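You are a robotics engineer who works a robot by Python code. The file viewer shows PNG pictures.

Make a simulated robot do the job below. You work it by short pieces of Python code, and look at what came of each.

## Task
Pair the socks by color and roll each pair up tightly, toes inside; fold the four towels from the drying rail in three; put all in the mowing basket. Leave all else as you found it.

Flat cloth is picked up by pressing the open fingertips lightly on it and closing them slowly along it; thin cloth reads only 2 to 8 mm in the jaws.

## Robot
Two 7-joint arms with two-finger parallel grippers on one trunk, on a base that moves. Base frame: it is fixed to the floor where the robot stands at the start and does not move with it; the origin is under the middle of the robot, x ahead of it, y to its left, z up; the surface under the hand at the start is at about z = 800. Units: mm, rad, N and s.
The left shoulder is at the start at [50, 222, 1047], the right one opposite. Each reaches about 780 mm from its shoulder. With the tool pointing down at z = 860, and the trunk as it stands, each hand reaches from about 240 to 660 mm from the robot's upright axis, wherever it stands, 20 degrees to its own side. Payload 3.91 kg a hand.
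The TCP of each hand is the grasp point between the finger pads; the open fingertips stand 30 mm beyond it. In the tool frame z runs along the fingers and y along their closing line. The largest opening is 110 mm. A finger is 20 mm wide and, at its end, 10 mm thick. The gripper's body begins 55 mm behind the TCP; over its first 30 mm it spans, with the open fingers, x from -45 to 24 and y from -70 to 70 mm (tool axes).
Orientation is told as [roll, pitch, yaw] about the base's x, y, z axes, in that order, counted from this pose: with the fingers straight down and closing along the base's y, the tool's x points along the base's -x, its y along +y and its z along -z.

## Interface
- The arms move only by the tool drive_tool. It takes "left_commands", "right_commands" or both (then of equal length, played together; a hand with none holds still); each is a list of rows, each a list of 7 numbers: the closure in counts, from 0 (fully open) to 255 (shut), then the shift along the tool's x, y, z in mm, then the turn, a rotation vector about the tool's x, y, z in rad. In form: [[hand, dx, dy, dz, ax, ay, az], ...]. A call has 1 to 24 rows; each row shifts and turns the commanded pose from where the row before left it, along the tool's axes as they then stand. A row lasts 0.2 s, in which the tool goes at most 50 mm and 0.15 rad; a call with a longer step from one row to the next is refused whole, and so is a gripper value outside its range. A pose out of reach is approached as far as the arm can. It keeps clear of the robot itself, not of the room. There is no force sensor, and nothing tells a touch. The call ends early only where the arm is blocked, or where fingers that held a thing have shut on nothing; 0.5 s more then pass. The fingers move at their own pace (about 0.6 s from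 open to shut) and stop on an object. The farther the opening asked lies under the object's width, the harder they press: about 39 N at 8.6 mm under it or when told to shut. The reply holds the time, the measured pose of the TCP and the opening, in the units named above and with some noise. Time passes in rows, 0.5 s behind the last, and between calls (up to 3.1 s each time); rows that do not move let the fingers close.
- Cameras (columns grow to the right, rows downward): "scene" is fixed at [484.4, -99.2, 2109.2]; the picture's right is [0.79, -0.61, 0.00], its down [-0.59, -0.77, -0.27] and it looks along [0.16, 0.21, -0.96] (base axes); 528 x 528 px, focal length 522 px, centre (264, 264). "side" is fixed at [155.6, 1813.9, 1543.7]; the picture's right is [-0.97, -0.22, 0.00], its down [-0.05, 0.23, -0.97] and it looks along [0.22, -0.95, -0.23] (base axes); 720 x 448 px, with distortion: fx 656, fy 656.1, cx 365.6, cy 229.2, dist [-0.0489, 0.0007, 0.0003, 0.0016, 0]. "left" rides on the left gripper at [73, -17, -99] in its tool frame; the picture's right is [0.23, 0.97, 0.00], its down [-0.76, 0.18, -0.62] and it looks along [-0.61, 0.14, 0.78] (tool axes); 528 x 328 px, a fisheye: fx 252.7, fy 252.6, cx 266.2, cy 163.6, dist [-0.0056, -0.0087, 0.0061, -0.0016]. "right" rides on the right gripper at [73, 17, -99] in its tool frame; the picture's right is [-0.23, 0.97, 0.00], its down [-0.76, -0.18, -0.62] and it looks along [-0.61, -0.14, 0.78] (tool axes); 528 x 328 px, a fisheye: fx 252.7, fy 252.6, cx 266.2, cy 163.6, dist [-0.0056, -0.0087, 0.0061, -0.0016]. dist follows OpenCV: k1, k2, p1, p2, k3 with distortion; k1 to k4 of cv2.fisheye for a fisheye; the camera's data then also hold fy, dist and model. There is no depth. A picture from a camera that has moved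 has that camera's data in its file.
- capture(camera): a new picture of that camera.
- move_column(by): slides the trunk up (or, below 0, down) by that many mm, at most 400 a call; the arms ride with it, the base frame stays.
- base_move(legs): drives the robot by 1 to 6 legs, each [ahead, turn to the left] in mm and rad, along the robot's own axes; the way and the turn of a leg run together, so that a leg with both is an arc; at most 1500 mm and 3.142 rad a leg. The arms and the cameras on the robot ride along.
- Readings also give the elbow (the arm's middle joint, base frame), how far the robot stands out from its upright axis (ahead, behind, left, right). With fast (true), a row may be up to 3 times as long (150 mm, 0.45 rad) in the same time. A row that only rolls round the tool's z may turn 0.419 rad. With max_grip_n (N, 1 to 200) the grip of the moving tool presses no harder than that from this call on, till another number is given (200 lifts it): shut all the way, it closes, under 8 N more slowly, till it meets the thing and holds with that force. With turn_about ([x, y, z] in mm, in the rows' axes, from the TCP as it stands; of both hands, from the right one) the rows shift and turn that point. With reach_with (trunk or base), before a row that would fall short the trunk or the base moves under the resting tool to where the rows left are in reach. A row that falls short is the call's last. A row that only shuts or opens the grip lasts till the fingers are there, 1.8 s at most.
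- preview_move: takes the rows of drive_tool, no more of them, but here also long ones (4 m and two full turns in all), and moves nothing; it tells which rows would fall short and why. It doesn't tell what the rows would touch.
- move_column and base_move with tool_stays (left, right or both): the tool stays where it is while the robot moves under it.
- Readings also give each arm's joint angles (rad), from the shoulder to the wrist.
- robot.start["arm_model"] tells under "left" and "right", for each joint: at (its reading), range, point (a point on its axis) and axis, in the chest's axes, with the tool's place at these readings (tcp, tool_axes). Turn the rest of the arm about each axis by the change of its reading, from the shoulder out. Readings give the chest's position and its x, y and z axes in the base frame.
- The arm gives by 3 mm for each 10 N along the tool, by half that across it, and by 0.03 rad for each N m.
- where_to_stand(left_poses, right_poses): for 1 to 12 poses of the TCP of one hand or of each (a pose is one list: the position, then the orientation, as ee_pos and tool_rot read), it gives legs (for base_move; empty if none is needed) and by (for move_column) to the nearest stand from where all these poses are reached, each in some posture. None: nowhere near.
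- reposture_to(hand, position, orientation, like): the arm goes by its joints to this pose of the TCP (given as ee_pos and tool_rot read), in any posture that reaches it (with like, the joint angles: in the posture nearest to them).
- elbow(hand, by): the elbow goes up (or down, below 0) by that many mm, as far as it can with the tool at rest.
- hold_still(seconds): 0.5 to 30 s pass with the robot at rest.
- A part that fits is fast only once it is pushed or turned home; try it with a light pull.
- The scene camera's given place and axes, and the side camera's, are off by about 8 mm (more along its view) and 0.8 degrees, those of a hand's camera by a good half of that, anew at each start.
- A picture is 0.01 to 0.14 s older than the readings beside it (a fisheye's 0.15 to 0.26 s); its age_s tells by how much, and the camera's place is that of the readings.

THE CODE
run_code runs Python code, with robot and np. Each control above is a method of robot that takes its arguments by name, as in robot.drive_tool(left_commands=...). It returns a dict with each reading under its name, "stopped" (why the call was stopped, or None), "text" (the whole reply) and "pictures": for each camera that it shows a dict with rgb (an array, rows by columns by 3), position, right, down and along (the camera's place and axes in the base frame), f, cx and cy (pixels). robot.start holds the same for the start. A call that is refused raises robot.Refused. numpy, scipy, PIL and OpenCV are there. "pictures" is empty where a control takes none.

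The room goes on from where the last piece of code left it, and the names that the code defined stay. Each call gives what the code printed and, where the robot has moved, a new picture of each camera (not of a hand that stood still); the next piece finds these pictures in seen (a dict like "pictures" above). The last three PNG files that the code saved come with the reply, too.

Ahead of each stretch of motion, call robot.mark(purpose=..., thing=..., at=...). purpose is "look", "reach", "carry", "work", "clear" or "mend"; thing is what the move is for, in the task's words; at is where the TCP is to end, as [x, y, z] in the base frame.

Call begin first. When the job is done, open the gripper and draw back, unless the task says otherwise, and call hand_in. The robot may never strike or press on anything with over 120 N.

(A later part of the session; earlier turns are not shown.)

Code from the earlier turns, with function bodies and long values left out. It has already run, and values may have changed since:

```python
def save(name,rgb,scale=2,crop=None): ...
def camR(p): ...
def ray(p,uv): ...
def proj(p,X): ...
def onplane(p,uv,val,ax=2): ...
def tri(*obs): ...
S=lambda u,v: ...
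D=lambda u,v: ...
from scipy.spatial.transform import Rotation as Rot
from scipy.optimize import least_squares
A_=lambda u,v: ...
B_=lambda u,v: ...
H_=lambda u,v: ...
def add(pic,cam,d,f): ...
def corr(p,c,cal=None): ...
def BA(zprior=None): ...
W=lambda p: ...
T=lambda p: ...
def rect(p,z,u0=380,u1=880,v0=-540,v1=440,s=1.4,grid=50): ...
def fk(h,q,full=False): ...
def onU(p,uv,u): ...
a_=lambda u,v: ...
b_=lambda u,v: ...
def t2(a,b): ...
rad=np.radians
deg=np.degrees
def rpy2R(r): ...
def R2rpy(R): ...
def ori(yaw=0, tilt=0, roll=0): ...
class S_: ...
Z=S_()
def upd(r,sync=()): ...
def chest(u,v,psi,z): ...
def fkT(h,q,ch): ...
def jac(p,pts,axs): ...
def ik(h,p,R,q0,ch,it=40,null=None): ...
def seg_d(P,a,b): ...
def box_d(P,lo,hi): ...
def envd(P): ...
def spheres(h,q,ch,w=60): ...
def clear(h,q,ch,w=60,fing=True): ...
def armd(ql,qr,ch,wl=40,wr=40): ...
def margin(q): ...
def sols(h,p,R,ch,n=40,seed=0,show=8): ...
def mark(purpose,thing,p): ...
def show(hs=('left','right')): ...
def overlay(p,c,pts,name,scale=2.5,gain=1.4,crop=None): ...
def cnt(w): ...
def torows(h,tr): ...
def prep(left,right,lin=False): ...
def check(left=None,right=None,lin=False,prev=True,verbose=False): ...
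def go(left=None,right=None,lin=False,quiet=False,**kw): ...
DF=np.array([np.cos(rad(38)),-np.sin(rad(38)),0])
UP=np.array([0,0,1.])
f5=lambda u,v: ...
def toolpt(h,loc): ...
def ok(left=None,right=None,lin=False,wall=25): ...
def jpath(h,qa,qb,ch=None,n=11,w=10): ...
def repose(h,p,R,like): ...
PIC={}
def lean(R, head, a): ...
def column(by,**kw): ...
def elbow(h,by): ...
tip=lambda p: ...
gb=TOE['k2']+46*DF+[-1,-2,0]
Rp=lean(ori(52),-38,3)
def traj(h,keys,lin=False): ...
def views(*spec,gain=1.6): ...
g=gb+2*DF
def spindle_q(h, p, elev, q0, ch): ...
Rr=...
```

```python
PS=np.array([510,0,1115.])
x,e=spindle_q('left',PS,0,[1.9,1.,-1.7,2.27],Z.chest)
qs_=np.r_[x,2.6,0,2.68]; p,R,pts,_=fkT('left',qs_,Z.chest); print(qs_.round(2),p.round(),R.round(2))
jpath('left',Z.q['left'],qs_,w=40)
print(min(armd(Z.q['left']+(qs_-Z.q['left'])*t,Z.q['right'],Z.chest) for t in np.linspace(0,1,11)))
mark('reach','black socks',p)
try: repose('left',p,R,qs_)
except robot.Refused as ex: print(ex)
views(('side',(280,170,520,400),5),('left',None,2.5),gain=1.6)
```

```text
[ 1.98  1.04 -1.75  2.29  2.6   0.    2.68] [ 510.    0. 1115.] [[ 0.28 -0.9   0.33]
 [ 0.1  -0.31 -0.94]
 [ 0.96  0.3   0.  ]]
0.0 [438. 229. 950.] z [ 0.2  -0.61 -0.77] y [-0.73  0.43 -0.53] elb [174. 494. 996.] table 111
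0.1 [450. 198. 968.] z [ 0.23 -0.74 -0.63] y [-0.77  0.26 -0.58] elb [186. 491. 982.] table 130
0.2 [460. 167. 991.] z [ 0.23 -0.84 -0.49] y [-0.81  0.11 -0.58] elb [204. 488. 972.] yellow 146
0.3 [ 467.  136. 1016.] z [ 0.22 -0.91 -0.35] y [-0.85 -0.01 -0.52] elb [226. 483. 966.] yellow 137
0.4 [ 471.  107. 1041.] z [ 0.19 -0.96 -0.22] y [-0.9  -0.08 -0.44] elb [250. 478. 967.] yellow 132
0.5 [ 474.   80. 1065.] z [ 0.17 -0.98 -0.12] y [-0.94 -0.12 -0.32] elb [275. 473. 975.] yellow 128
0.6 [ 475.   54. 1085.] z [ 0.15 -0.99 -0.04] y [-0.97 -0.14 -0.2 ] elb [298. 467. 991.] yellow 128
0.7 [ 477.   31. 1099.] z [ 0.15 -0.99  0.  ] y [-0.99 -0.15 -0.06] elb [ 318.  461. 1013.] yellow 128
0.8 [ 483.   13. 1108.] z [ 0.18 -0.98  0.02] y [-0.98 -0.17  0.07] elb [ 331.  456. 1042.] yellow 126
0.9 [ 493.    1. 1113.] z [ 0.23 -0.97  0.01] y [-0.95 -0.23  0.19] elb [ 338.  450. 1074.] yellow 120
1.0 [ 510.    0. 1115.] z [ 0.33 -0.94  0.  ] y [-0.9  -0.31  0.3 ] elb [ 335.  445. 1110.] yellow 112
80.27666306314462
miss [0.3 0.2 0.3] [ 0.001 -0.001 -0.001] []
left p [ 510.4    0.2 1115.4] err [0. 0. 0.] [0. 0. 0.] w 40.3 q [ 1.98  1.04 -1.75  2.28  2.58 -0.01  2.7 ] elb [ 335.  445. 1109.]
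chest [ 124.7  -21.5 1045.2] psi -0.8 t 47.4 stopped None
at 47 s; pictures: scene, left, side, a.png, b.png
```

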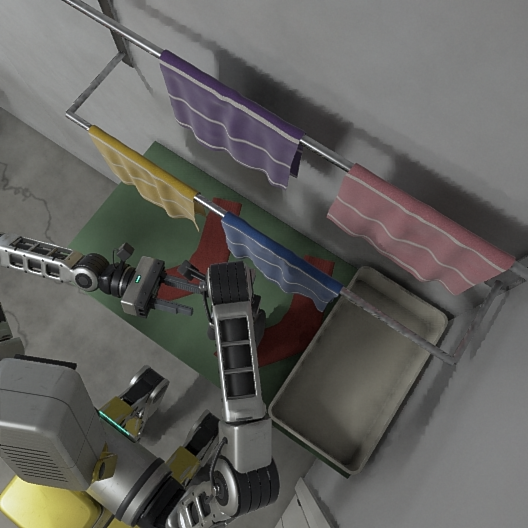

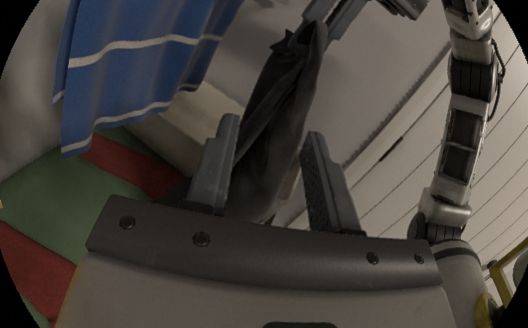

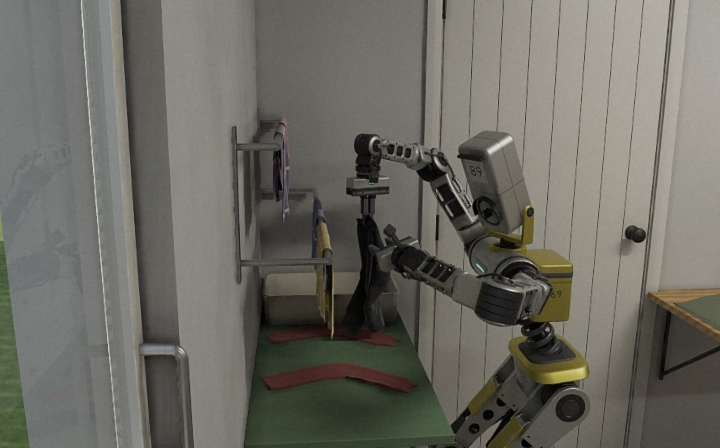

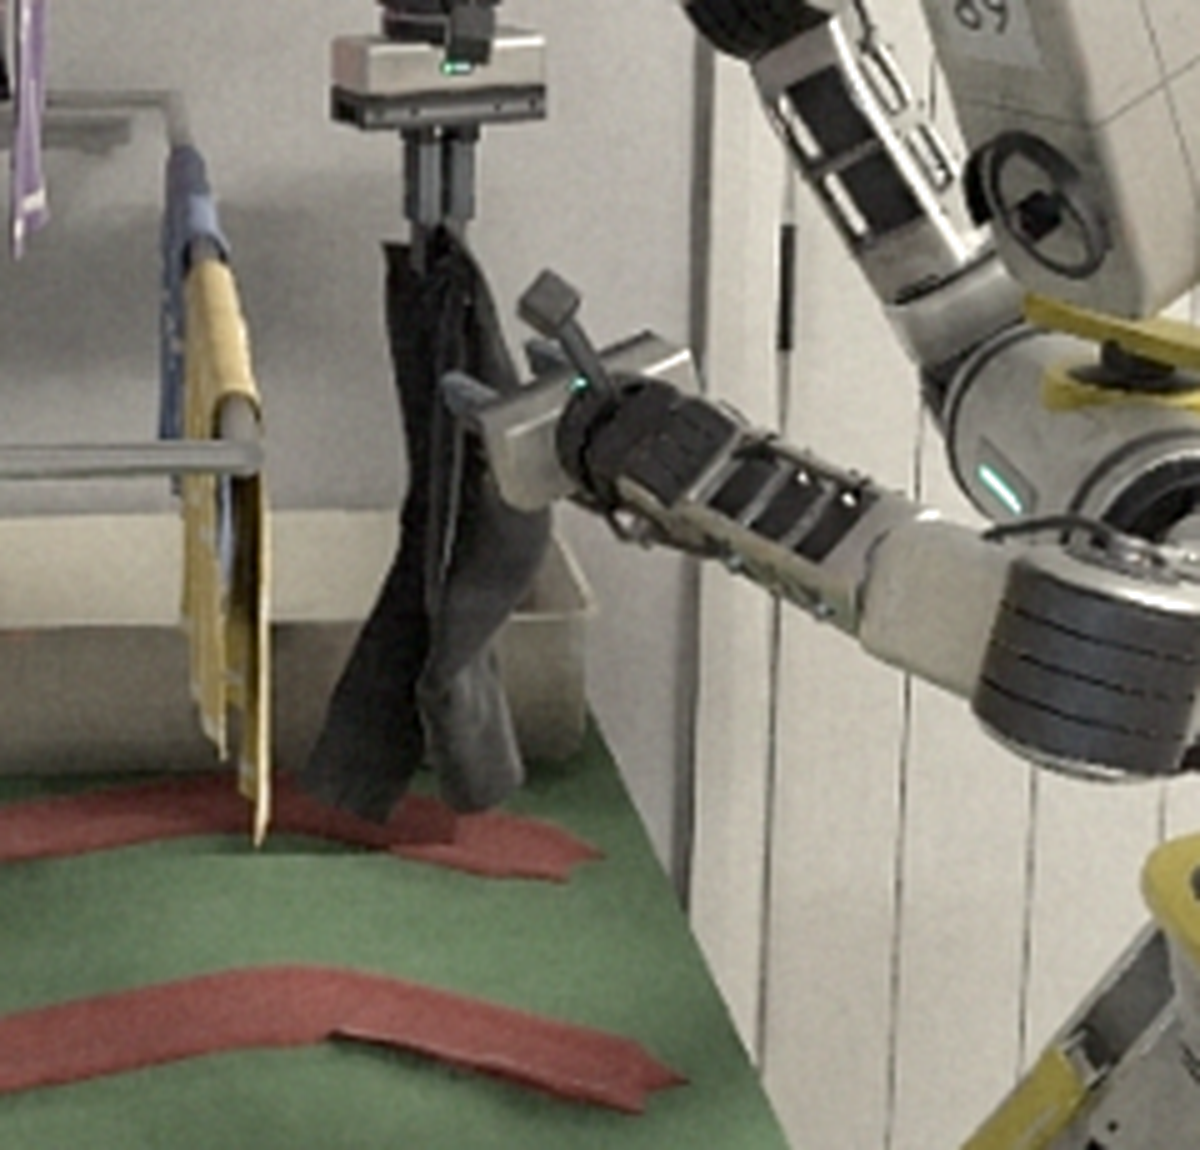

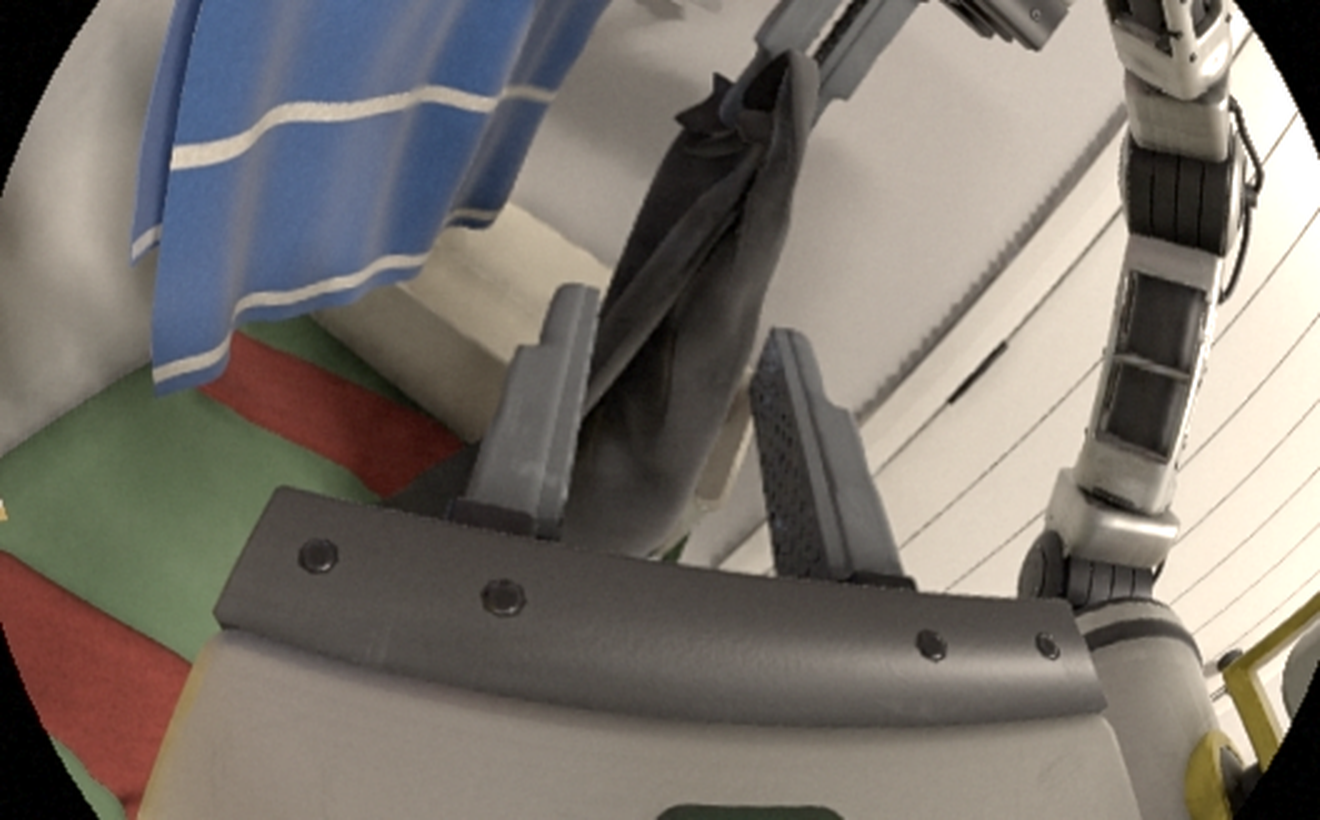

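```python
print(Z.r['text'])
for a in(0.419,0.45,0.2,0.1,-0.1):
    print(a,robot.preview_move(left_commands=[[162,0,0,0,0,0,a]]*24)['text'])
```

```text
time_s: 47.4
left_ee_pos: [482.3, 167.0, 1115.4]
left_tool_rot: [1.567, 1.272, -2.48]
left_gripper_width: 40.3
left_joint angles: [1.984, 1.044, -1.749, 2.283, 2.581, -0.007, 2.705]
left_elbow: [171.0, 530.0, 1109.0]
right_ee_pos: [547.8, 72.9, 1183.8]
right_tool_rot: [-0.002, 0.009, -0.92]
right_gripper_width: 5.3
right_joint angles: [2.625, 0.192, -2.185, 1.152, -0.527, 1.782, -1.166]
right_elbow: [403.0, -165.0, 1296.0]
trunk travel left (down, up): [-289.0, 194.0]
robot x, y, heading: [125.3, 21.1, 0.317]
stands out: [480.0, 290.0, 530.0, 340.0]
chest position: [124.9, 20.5, 1045.2]
chest axes: [[0.9495, 0.3137, -0.0001], [-0.3137, 0.9495, 0.0], [0.0001, 0.0, 1.0]]
0.419 every row is in reach
0.45 every row is in reach
0.2 every row is in reach
0.1 every row is in reach
-0.1 left hand would fall short: row 7, 8, 9, 10, 11, 12, 13, 14, 15, 16, 17, 18, 19, 20, 21, 22, 23, 24 (row 7: joint 5, 7 at its end (1 is at the shoulder); short by 1.0 mm and 0.105 rad; another posture of the arm reaches the last pose; with reach_with the robot looks for a place from which the rows are in reach)
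at 47 s; pictures: scene, side
```

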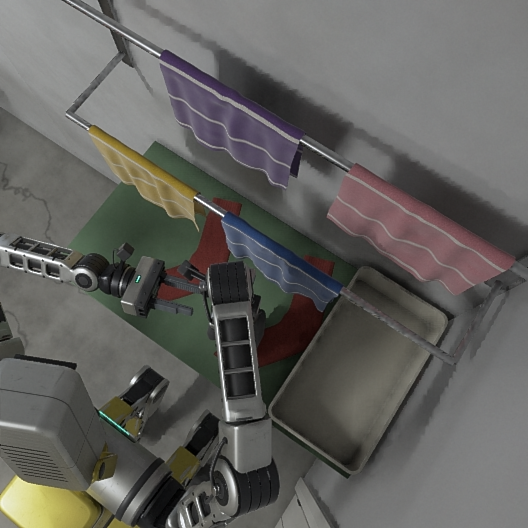

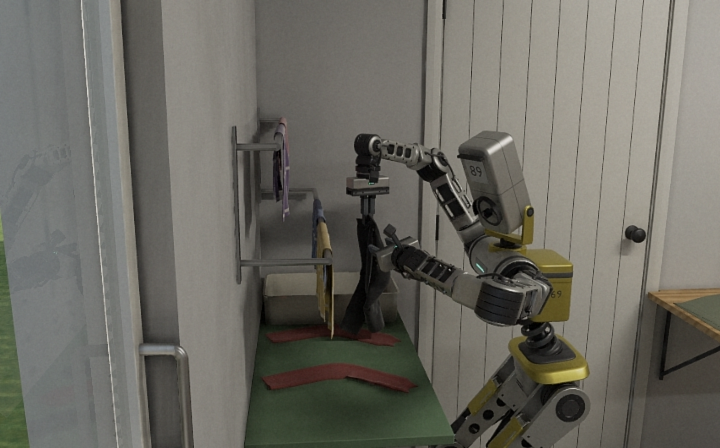

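```python
AX=Z.cR['left'][:,2].copy(); PS=Z.cp['left'].copy(); HEAD=deg(np.arctan2(AX[1],AX[0])); print(HEAD)
pb=PS-4*AX+52*UP
Rr=[(2,pb+95*AX+10*UP,ori(HEAD),0),(8,pb,None,0)]
L=[(2,None,None,72),(8,None,None,72)]
ok(L,Rr); mark('work','black socks',pb); go(L,Rr)
views(('left',(100,0,430,250),3.5),('right',(100,0,430,250),3.5),('side',(310,180,450,360),6),gain=1.7)
```

```text
-70.96407613428428
left n 8 step 0 mm 0.000 rad ikerr 0.0 marg 0.23 q [ 1.99  1.04 -1.75  2.28  2.58 -0.01  2.7 ] elb [ 335.  445. 1109.] {}
right n 8 step 19 mm 0.009 rad ikerr 0.0 marg 0.24 q [ 2.62 -0.05 -2.1   1.08 -0.43  1.72 -1.  ] elb [ 329. -213. 1297.] {}
arm-arm 24
every row is in reach
!! ["left joints allow a turn about the tool's z of: [6.283, -0.524]", "right joints allow a turn about the tool's z of: [4.189, -2.269]"]
left p [ 510.3    0.1 1115.3] err [-0.1 -0.1 -0.1] [ 0.     0.    -0.001] w 72.2 q [ 1.98  1.04 -1.75  2.28  2.58 -0.    2.7 ] elb [ 335.  445. 1109.]
right p [ 509.6    4.  1166.1] err [ 0.5 -0.  -1.3] [0.005 0.006 0.005] w 5.3 q [ 2.61 -0.05 -2.09  1.09 -0.44  1.72 -0.99] elb [ 331. -215. 1297.]
chest [ 124.6  -21.4 1046.3] psi -0.8 t 49.4 stopped None
at 51 s; pictures: scene, right, left, side, a.png, b.png, c.png
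```

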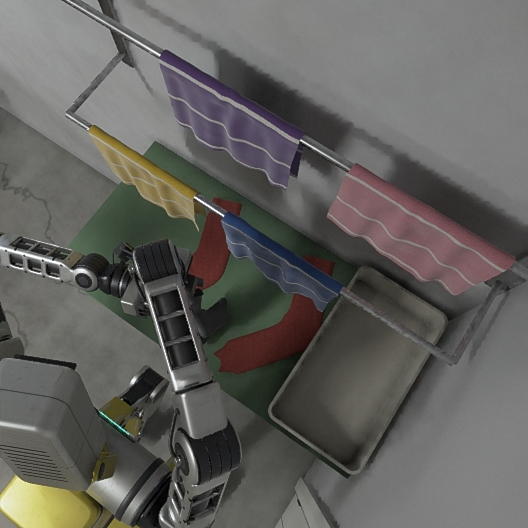

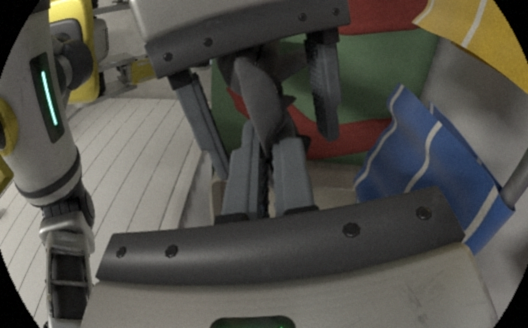

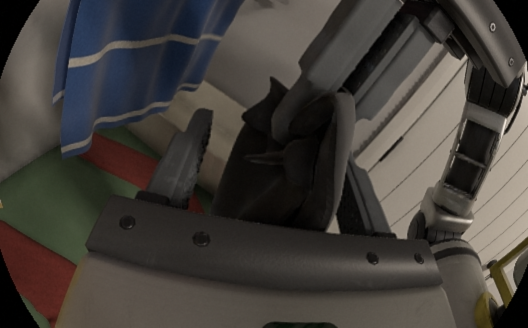

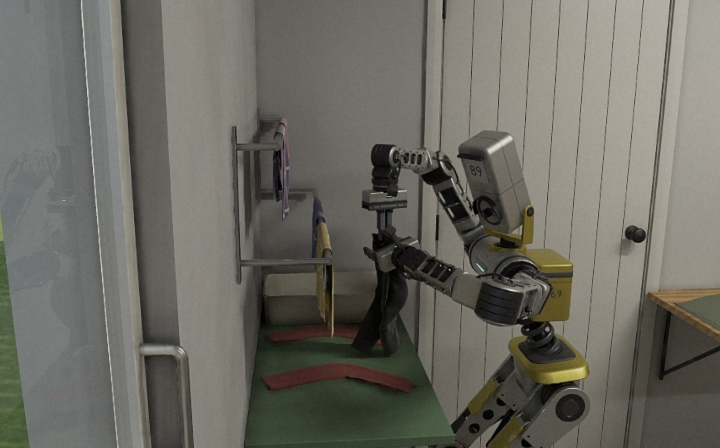

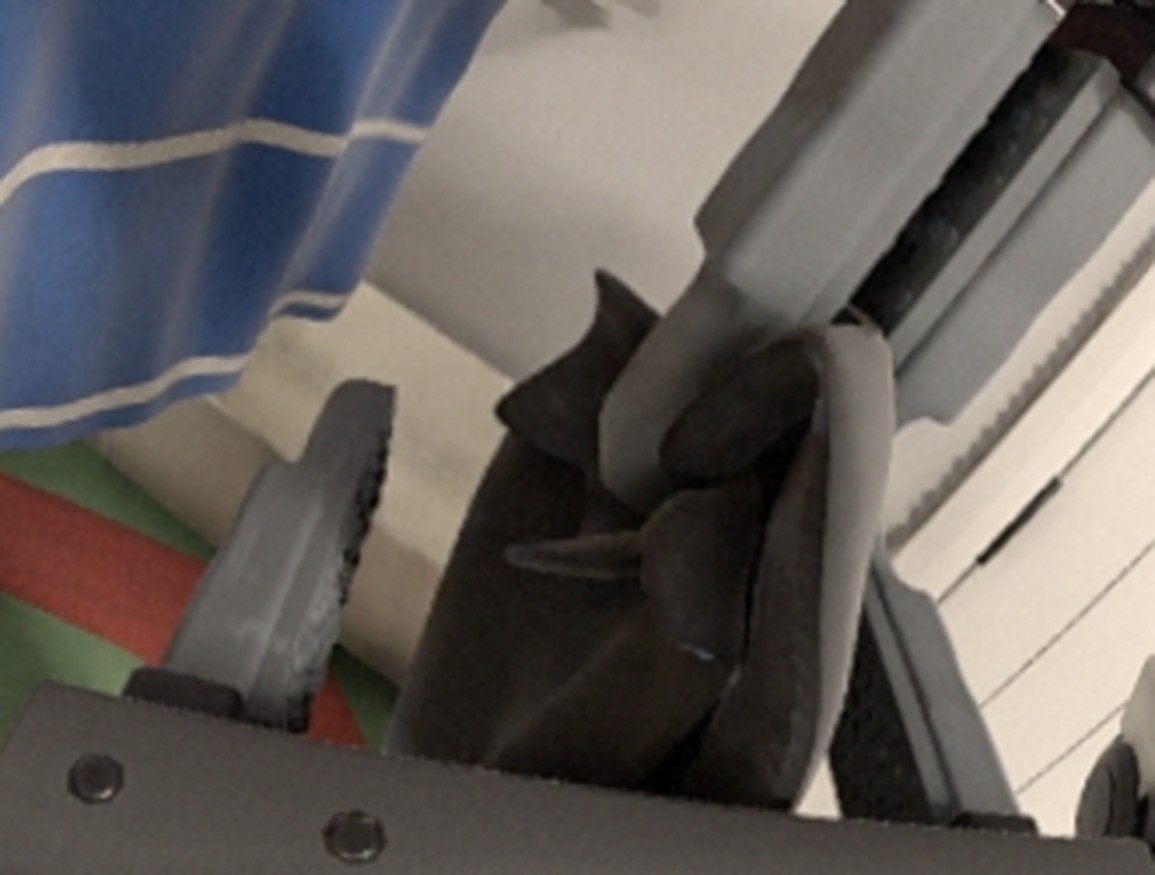

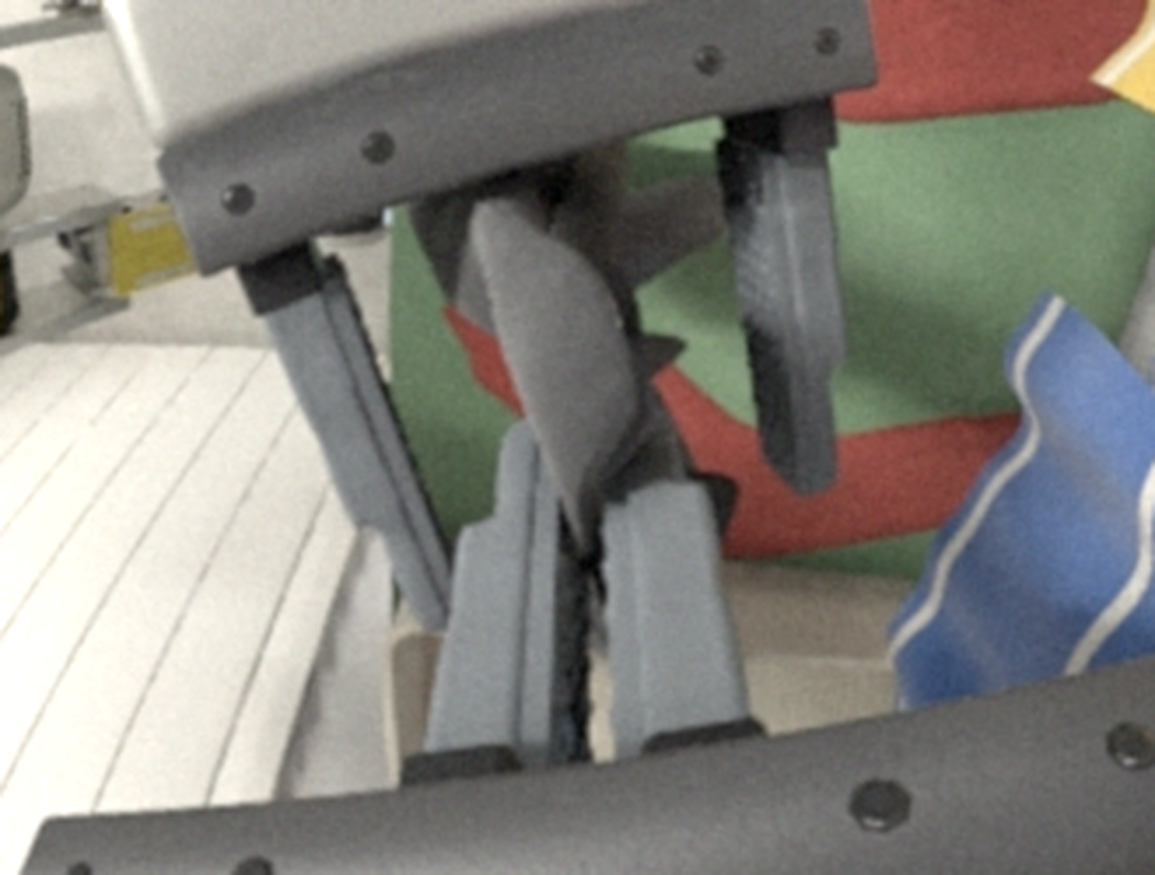

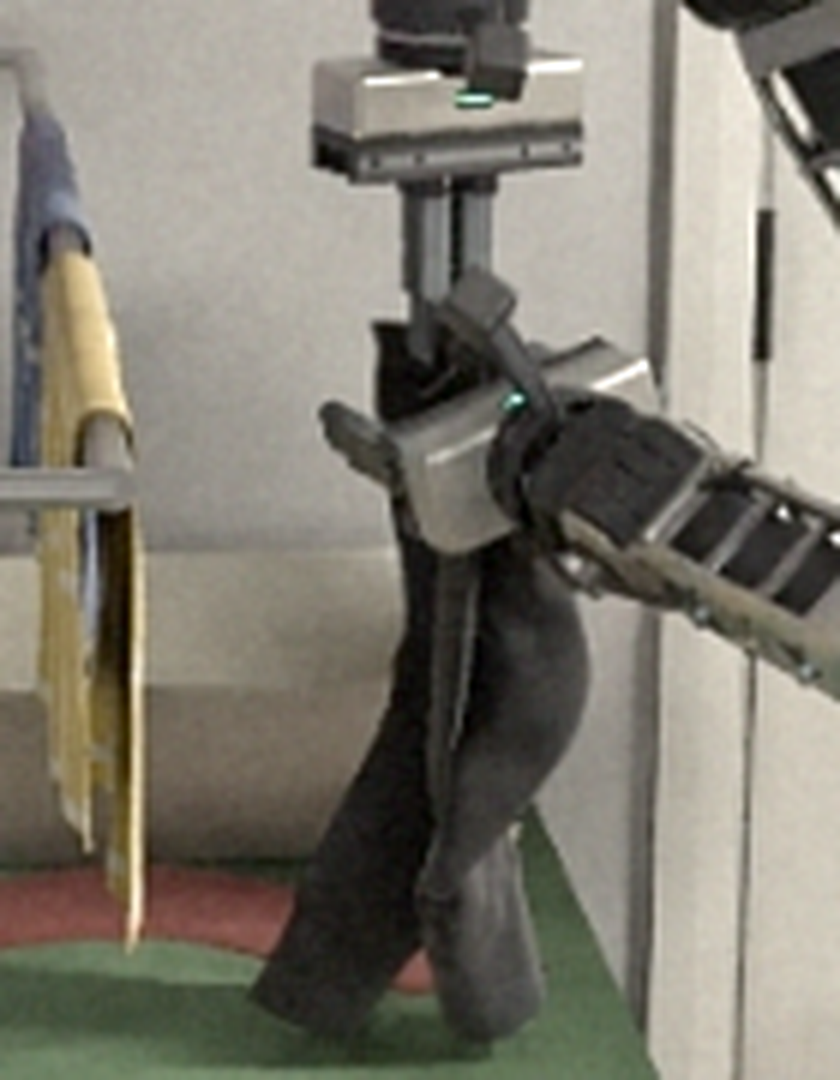

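```python
mark('work','black socks',PS); go([(4,None,None,0),(5,None,None,0)],lin=True)
LAT=np.cross(UP,AX); print(LAT)
pg=PS-8*AX-54*UP+8*LAT
RG=ori(HEAD+180,90,180); print(RG.round(2))
Rr=[(2,pb,ori(HEAD),26),(4,pb+25*UP+20*AX,lean(ori(HEAD),HEAD+180,12),30),(9,pb+110*AX,lean(ori(HEAD),HEAD+180,50),70),(15,pg+115*AX,RG,100),(20,pg,RG,100)]
check(None,Rr,verbose=True)
views(('left',(100,0,430,250),3.5),('right',(100,0,430,250),3.5),gain=1.7)
```

```text
!! ["left joints allow a turn about the tool's z of: [6.283, -0.524]"]
left p [ 508.5   -0.7 1115.9] err [-1.9 -0.8  0.5] [ 0.002 -0.004 -0.002] w 4.6 q [ 1.99  1.04 -1.75  2.29  2.58 -0.    2.7 ] elb [ 335.  445. 1111.]
chest [ 124.7  -21.5 1046.3] psi -0.8 t 53.2 stopped None
[ 0.94531367  0.32616072 -0.        ]
[[-0.    0.95 -0.33]
 [ 0.    0.33  0.95]
 [ 1.    0.   -0.  ]]
1 right [ 509.    4. 1167.] [ 2.61 -0.05 -2.09  1.09 -0.44  1.72 -0.99] [ 330. -214. 1297.]
2 right [ 509.    4. 1167.] [ 2.61 -0.05 -2.09  1.09 -0.44  1.72 -0.99] [ 330. -214. 1297.]
3 right [ 511.   -3. 1180.] [ 2.6   0.01 -2.07  1.08 -0.4   1.71 -1.  ] [ 334. -232. 1296.]
4 right [ 516.  -15. 1192.] [ 2.58  0.08 -2.05  1.07 -0.36  1.7  -1.02] [ 339. -252. 1293.]
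5 right [ 521.  -31. 1191.] [ 2.55  0.19 -2.04  1.14 -0.32  1.64 -1.04] [ 344. -285. 1286.]
6 right [ 528.  -53. 1187.] [ 2.51  0.3  -2.03  1.2  -0.29  1.59 -1.07] [ 349. -319. 1274.]
7 right [ 535.  -76. 1182.] [ 2.46  0.42 -2.02  1.25 -0.25  1.55 -1.12] [ 353. -351. 1258.]
8 right [ 541.  -93. 1175.] [ 2.4   0.51 -2.01  1.29 -0.21  1.51 -1.17] [ 357. -376. 1239.]
9 right [ 545. -100. 1167.] [ 2.34  0.58 -1.99  1.33 -0.15  1.46 -1.21] [ 360. -395. 1221.]
10 right [ 547. -100. 1154.] [ 2.28  0.64 -1.97  1.38 -0.1   1.39 -1.26] [ 365. -409. 1203.]
11 right [ 549. -100. 1133.] [ 2.2   0.69 -1.96  1.44 -0.05  1.32 -1.33] [ 369. -423. 1181.]
12 right [ 551. -100. 1109.] [ 2.1   0.74 -1.94  1.5  -0.    1.26 -1.42] [ 373. -434. 1157.]
13 right [ 552.  -99. 1085.] [ 1.99  0.78 -1.91  1.54  0.06  1.22 -1.52] [ 378. -442. 1132.]
14 right [ 553.  -99. 1068.] [ 1.89  0.8  -1.89  1.55  0.13  1.2  -1.61] [ 381. -447. 1109.]
15 right [ 553.  -98. 1061.] [ 1.8   0.81 -1.85  1.56  0.2   1.2  -1.69] [ 384. -449. 1090.]
16 right [ 550.  -88. 1061.] [ 1.8   0.8  -1.85  1.58  0.21  1.17 -1.69] [ 387. -446. 1091.]
17 right [ 541.  -65. 1061.] [ 1.8   0.76 -1.84  1.62  0.22  1.09 -1.7 ] [ 393. -439. 1092.]
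18 right [ 531.  -35. 1061.] [ 1.79  0.72 -1.83  1.67  0.23  1.   -1.72] [ 402. -428. 1093.]
19 right [ 522.   -8. 1061.] [ 1.79  0.67 -1.81  1.7   0.25  0.92 -1.73] [ 411. -416. 1094.]
20 right [ 515.   10. 1061.] [ 1.78  0.63 -1.8   1.72  0.26  0.86 -1.74] [ 417. -407. 1095.]
right n 20 step 31 mm 0.133 rad ikerr 0.0 marg 0.29 q [ 1.78  0.63 -1.8   1.72  0.26  0.86 -1.74] elb [ 417. -407. 1095.] {'rwall': (-2, 15), 'rail': (13, 12), 'blue': (5, 16)}
arm-arm 9
every row is in reach
at 54 s; pictures: scene, left, side, a.png, b.png
```

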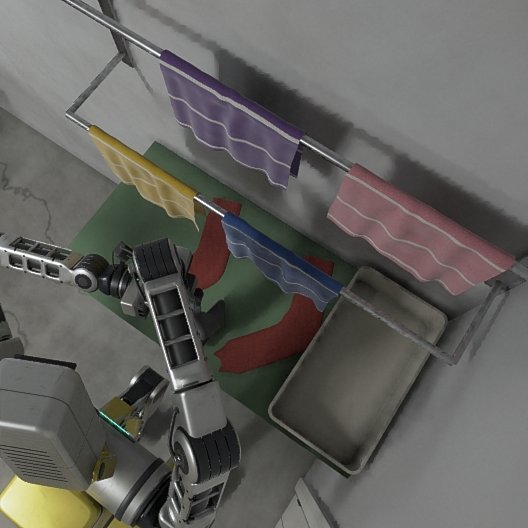

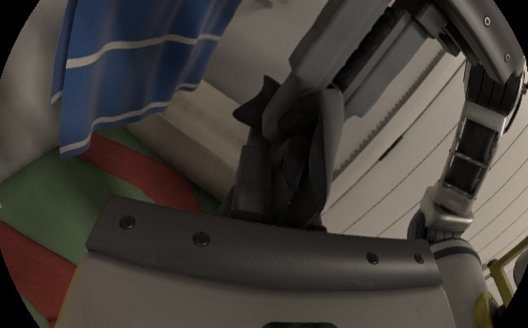

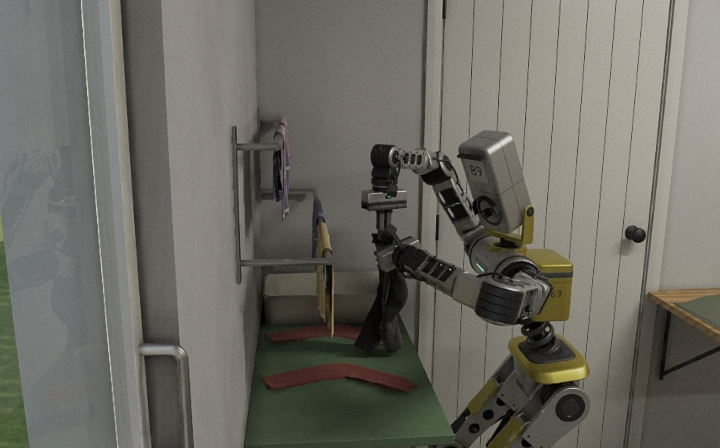

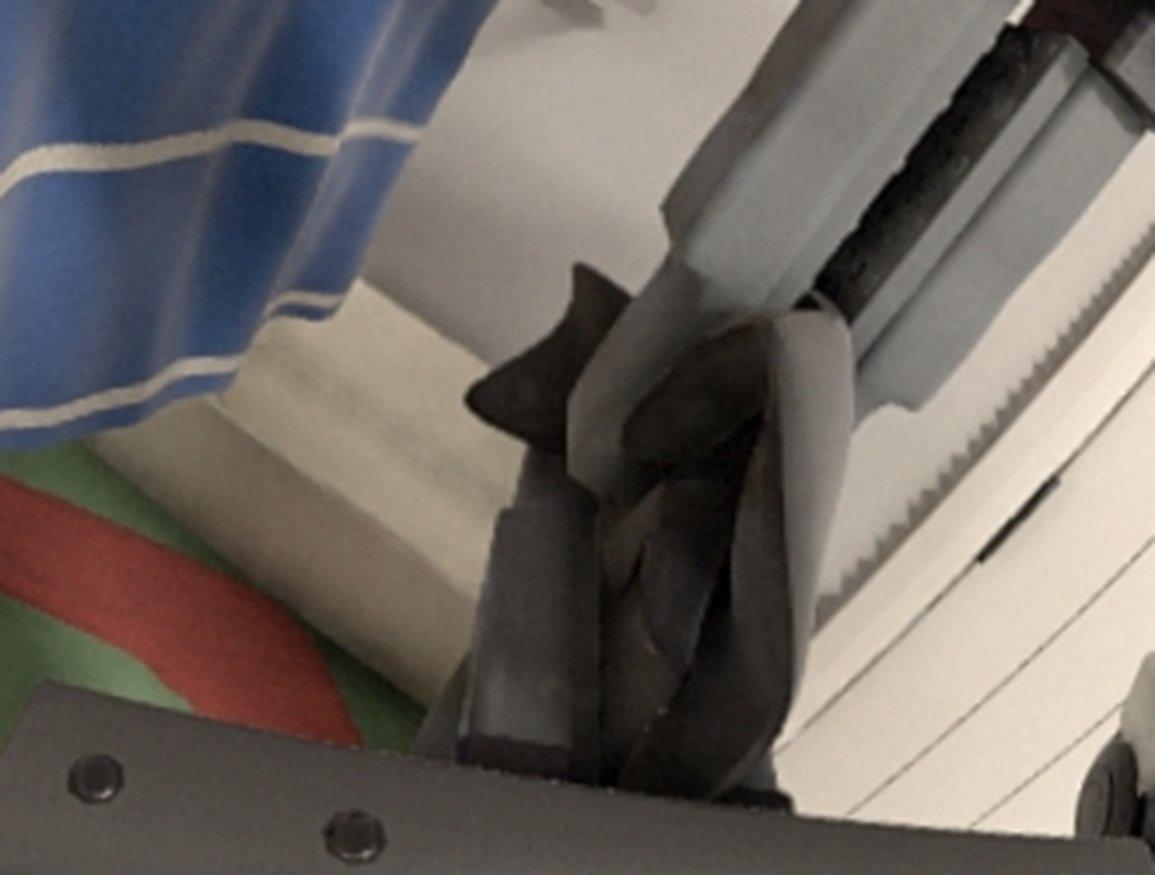

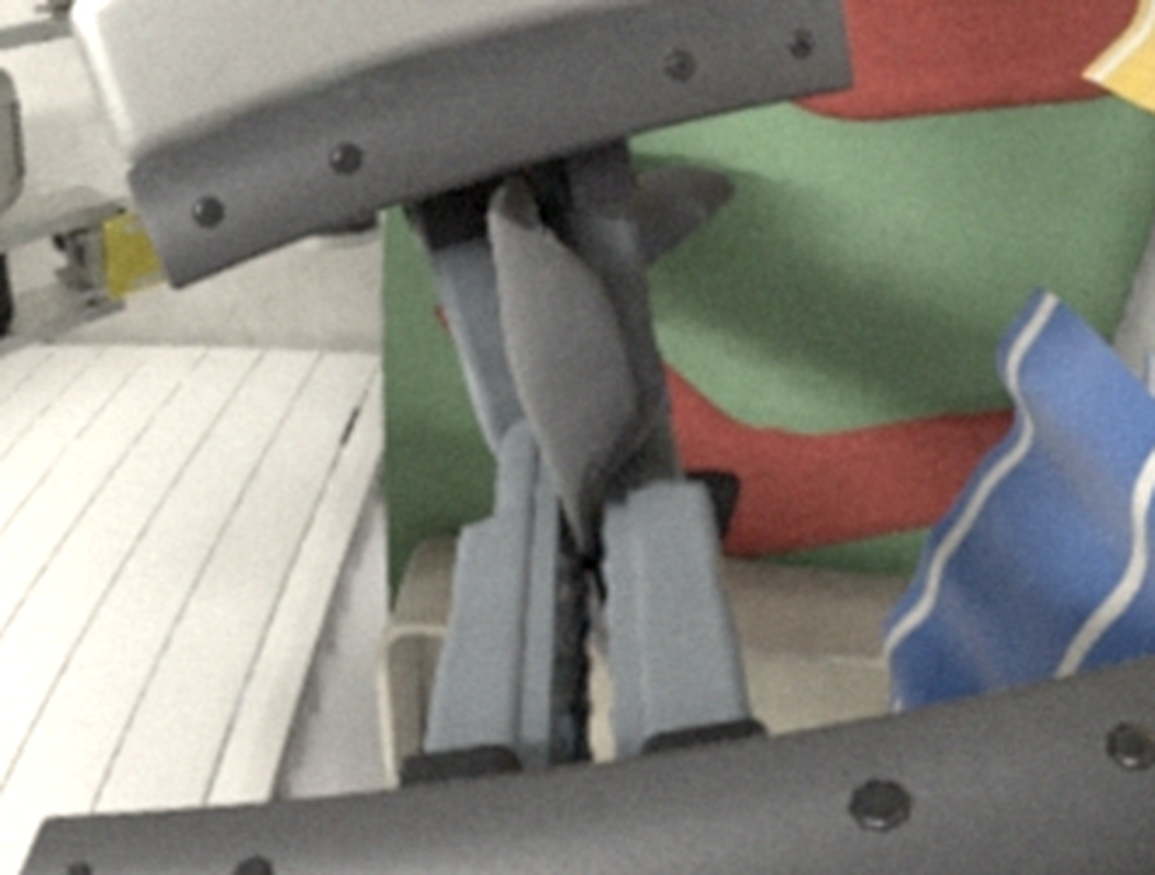

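```python
pg=PS-4*AX-54*UP+8*LAT
Rr=[(2,pb,ori(HEAD),40),(4,pb+10*UP+14*AX,lean(ori(HEAD),HEAD+180,12),96),(9,PS+48*AX+15*UP,lean(ori(HEAD),HEAD+180,50),100),(13,pg+28*AX,lean(ori(HEAD),HEAD+180,80),100),(16,pg,RG,100)]
ok(None,Rr,wall=18); mark('work','black socks',pg); go(None,Rr)
views(('right',None,2.5),('scene',(120,230,300,380),6),('side',(310,200,450,360),6),gain=1.7)
```

```text
right n 16 step 24 mm 0.133 rad ikerr 0.0 marg 0.29 q [ 1.73  0.65 -1.73  1.72  0.18  0.86 -1.67] elb [ 416. -411. 1082.] {'rwall': (28, 13), 'blue': (25, 13)}
arm-arm 10
every row is in reach
!! ["right joints allow a turn about the tool's z of: [5.236, -2.269]"]
right p [ 516.8    6.  1060.3] err [ 0.1 -0.5 -1.1] [0.002 0.003 0.002] w 99.6 q [ 1.72  0.65 -1.73  1.71  0.18  0.87 -1.68] elb [ 417. -411. 1081.]
chest [ 124.8  -21.4 1047. ] psi -0.8 t 62.8 stopped None
at 63 s; pictures: scene, right, side, a.png, b.png, c.png
```

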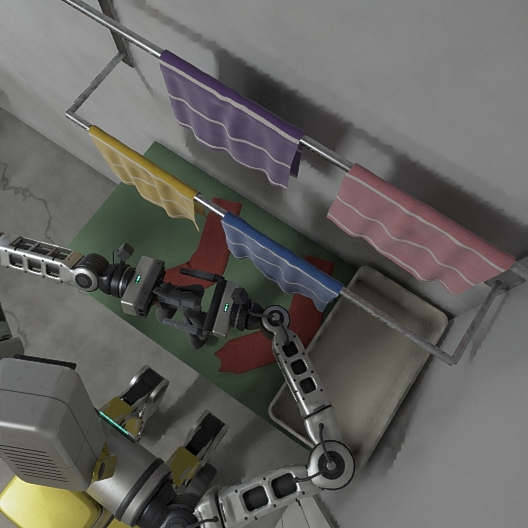

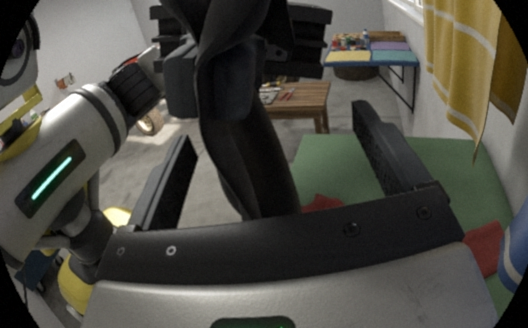

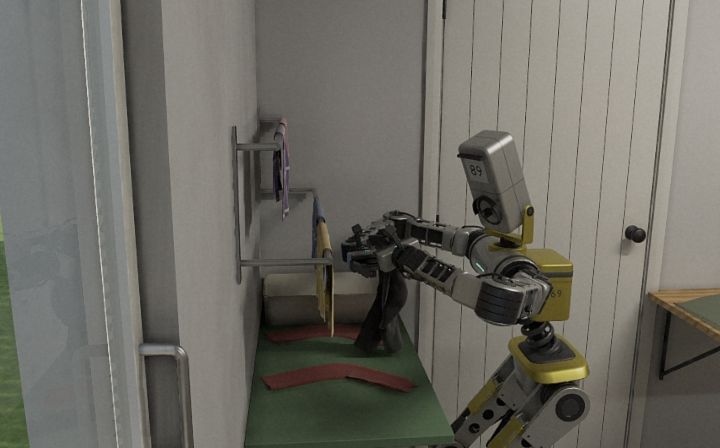

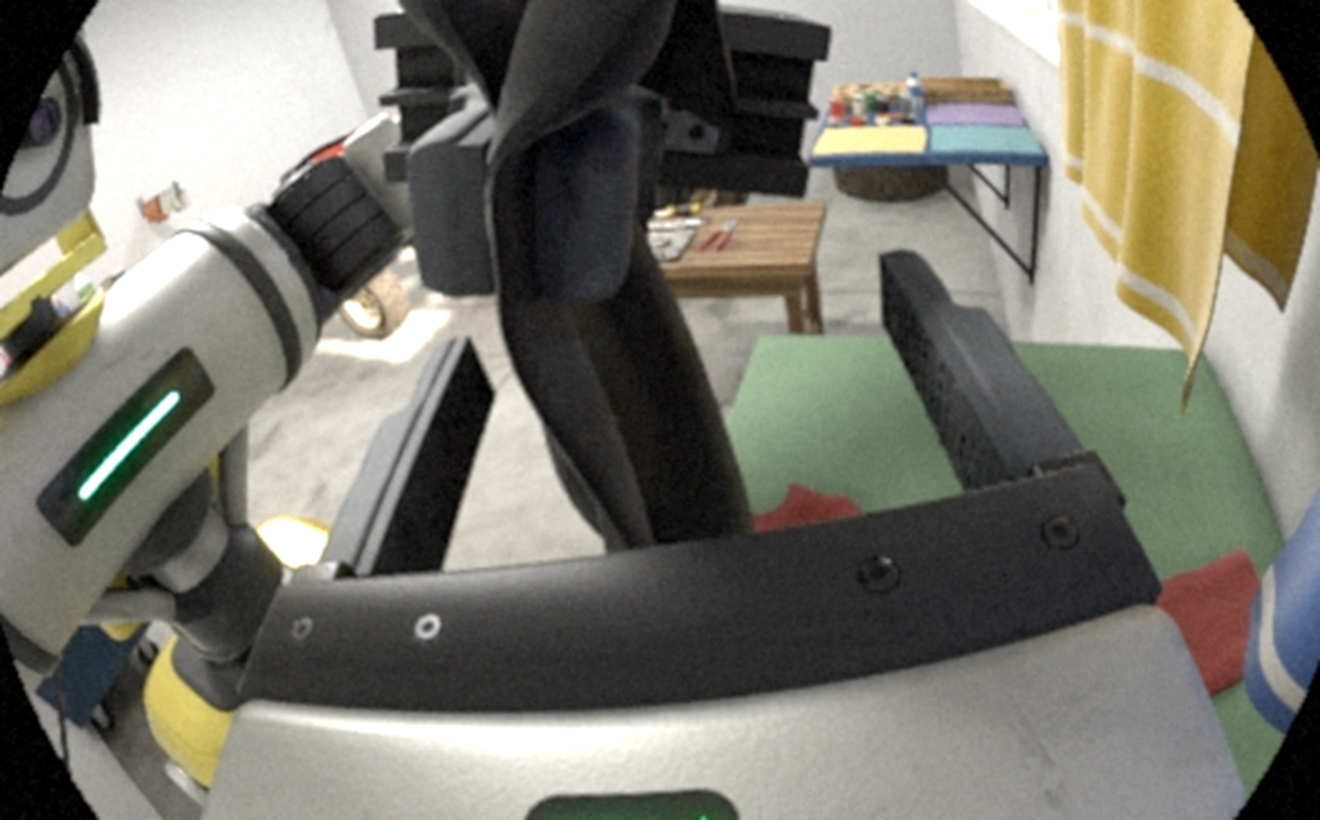

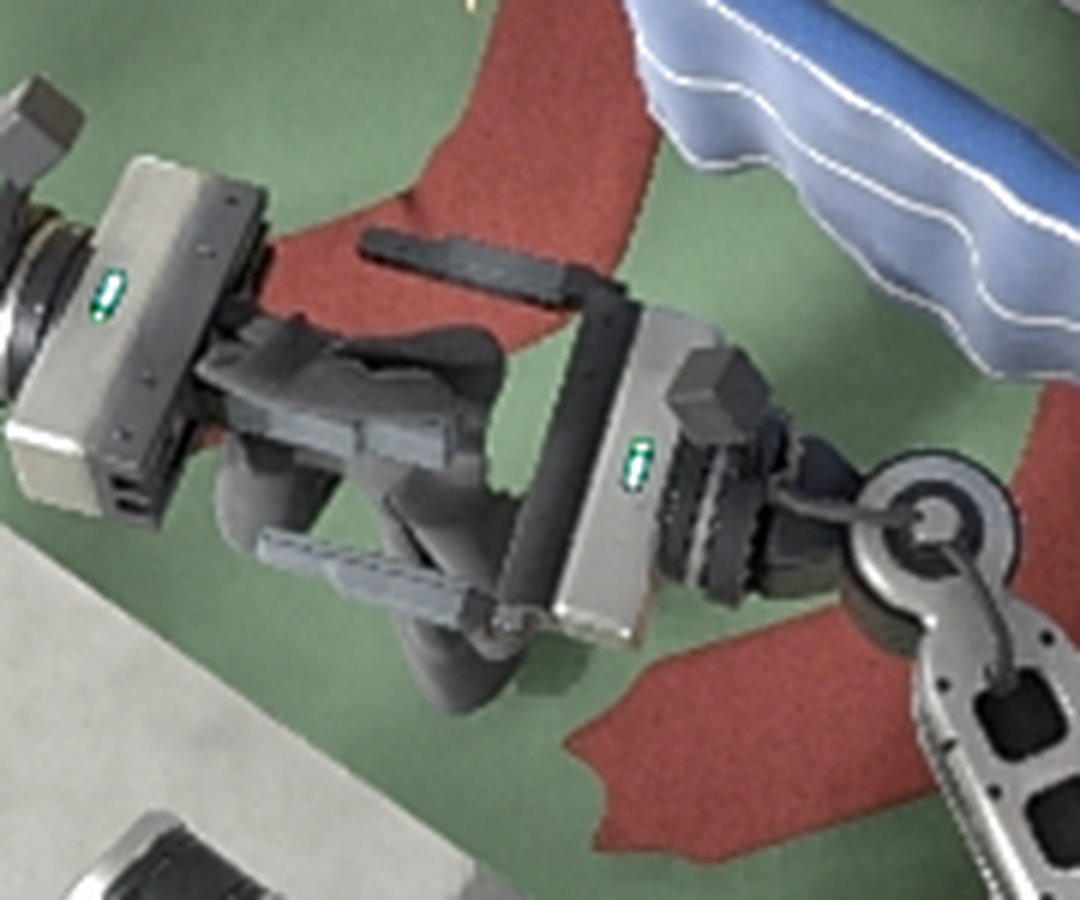

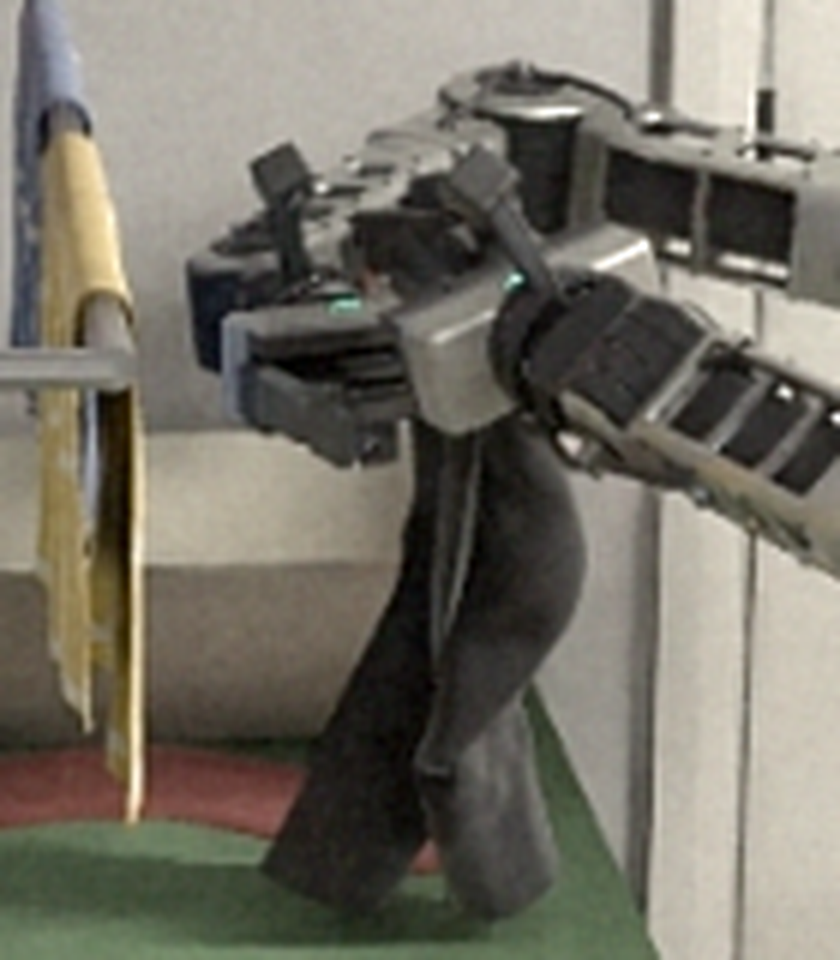

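```python
mark('work','black socks',PS)
go(None,[(5,pg,RG,8),(6,pg,RG,8)],lin=True,max_grip_n=1.5)
def spin(h,ang,n,w=None,dz=0):
    p,R=Z.cp[h],Z.cR[h]; w0=Z.gw[h]; w=w0 if w is None else w
    return [(p+R[:,2]*dz*(i+1)/n,R@Rot.from_euler('z',ang*(i+1)/n).as_matrix(),w0+(w-w0)*(i+1)/n) for i in range(n)]
L=spin('left',4.2,14)
print(robot.preview_move(left_commands=torows('left',L))['text'])
go(L); show(('right',))
views(('right',None,2.5),('scene',(120,230,300,380),6),('side',(310,200,450,360),6),gain=1.7)
```

```text
!! ["right joints allow a turn about the tool's z of: [5.236, -2.269]"]
right p [ 516.7    5.7 1060.5] err [ 0.1 -0.9 -0.9] [0.004 0.004 0.003] w 7.6 q [ 1.72  0.65 -1.73  1.71  0.18  0.87 -1.68] elb [ 417. -411. 1081.]
chest [ 124.7  -21.5 1047. ] psi -0.8 t 69.5 stopped None
every row is in reach
!! ["left joints allow a turn about the tool's z of: [6.283, -4.712]"]
left p [ 510.     0.4 1114.9] err [-0.3  0.2 -0.5] [-0.002  0.009  0.004] w 4.2 q [ 1.81  1.05 -1.56  2.29  1.53 -0.09 -0.48] elb [ 341.  447. 1086.]
chest [ 124.8  -21.4 1047.1] psi -0.8 t 72.9 stopped None
right p [ 517.4    6.  1061.1] err [ 0.7 -0.6 -0.3] [0.003 0.004 0.003] w 7.2 q [ 1.72  0.64 -1.73  1.71  0.18  0.87 -1.68] elb [ 417. -411. 1082.]
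chest [ 124.8  -21.4 1047.1] psi -0.8 t 72.9 stopped None
at 74 s; pictures: scene, right, left, side, a.png, b.png, c.png
```

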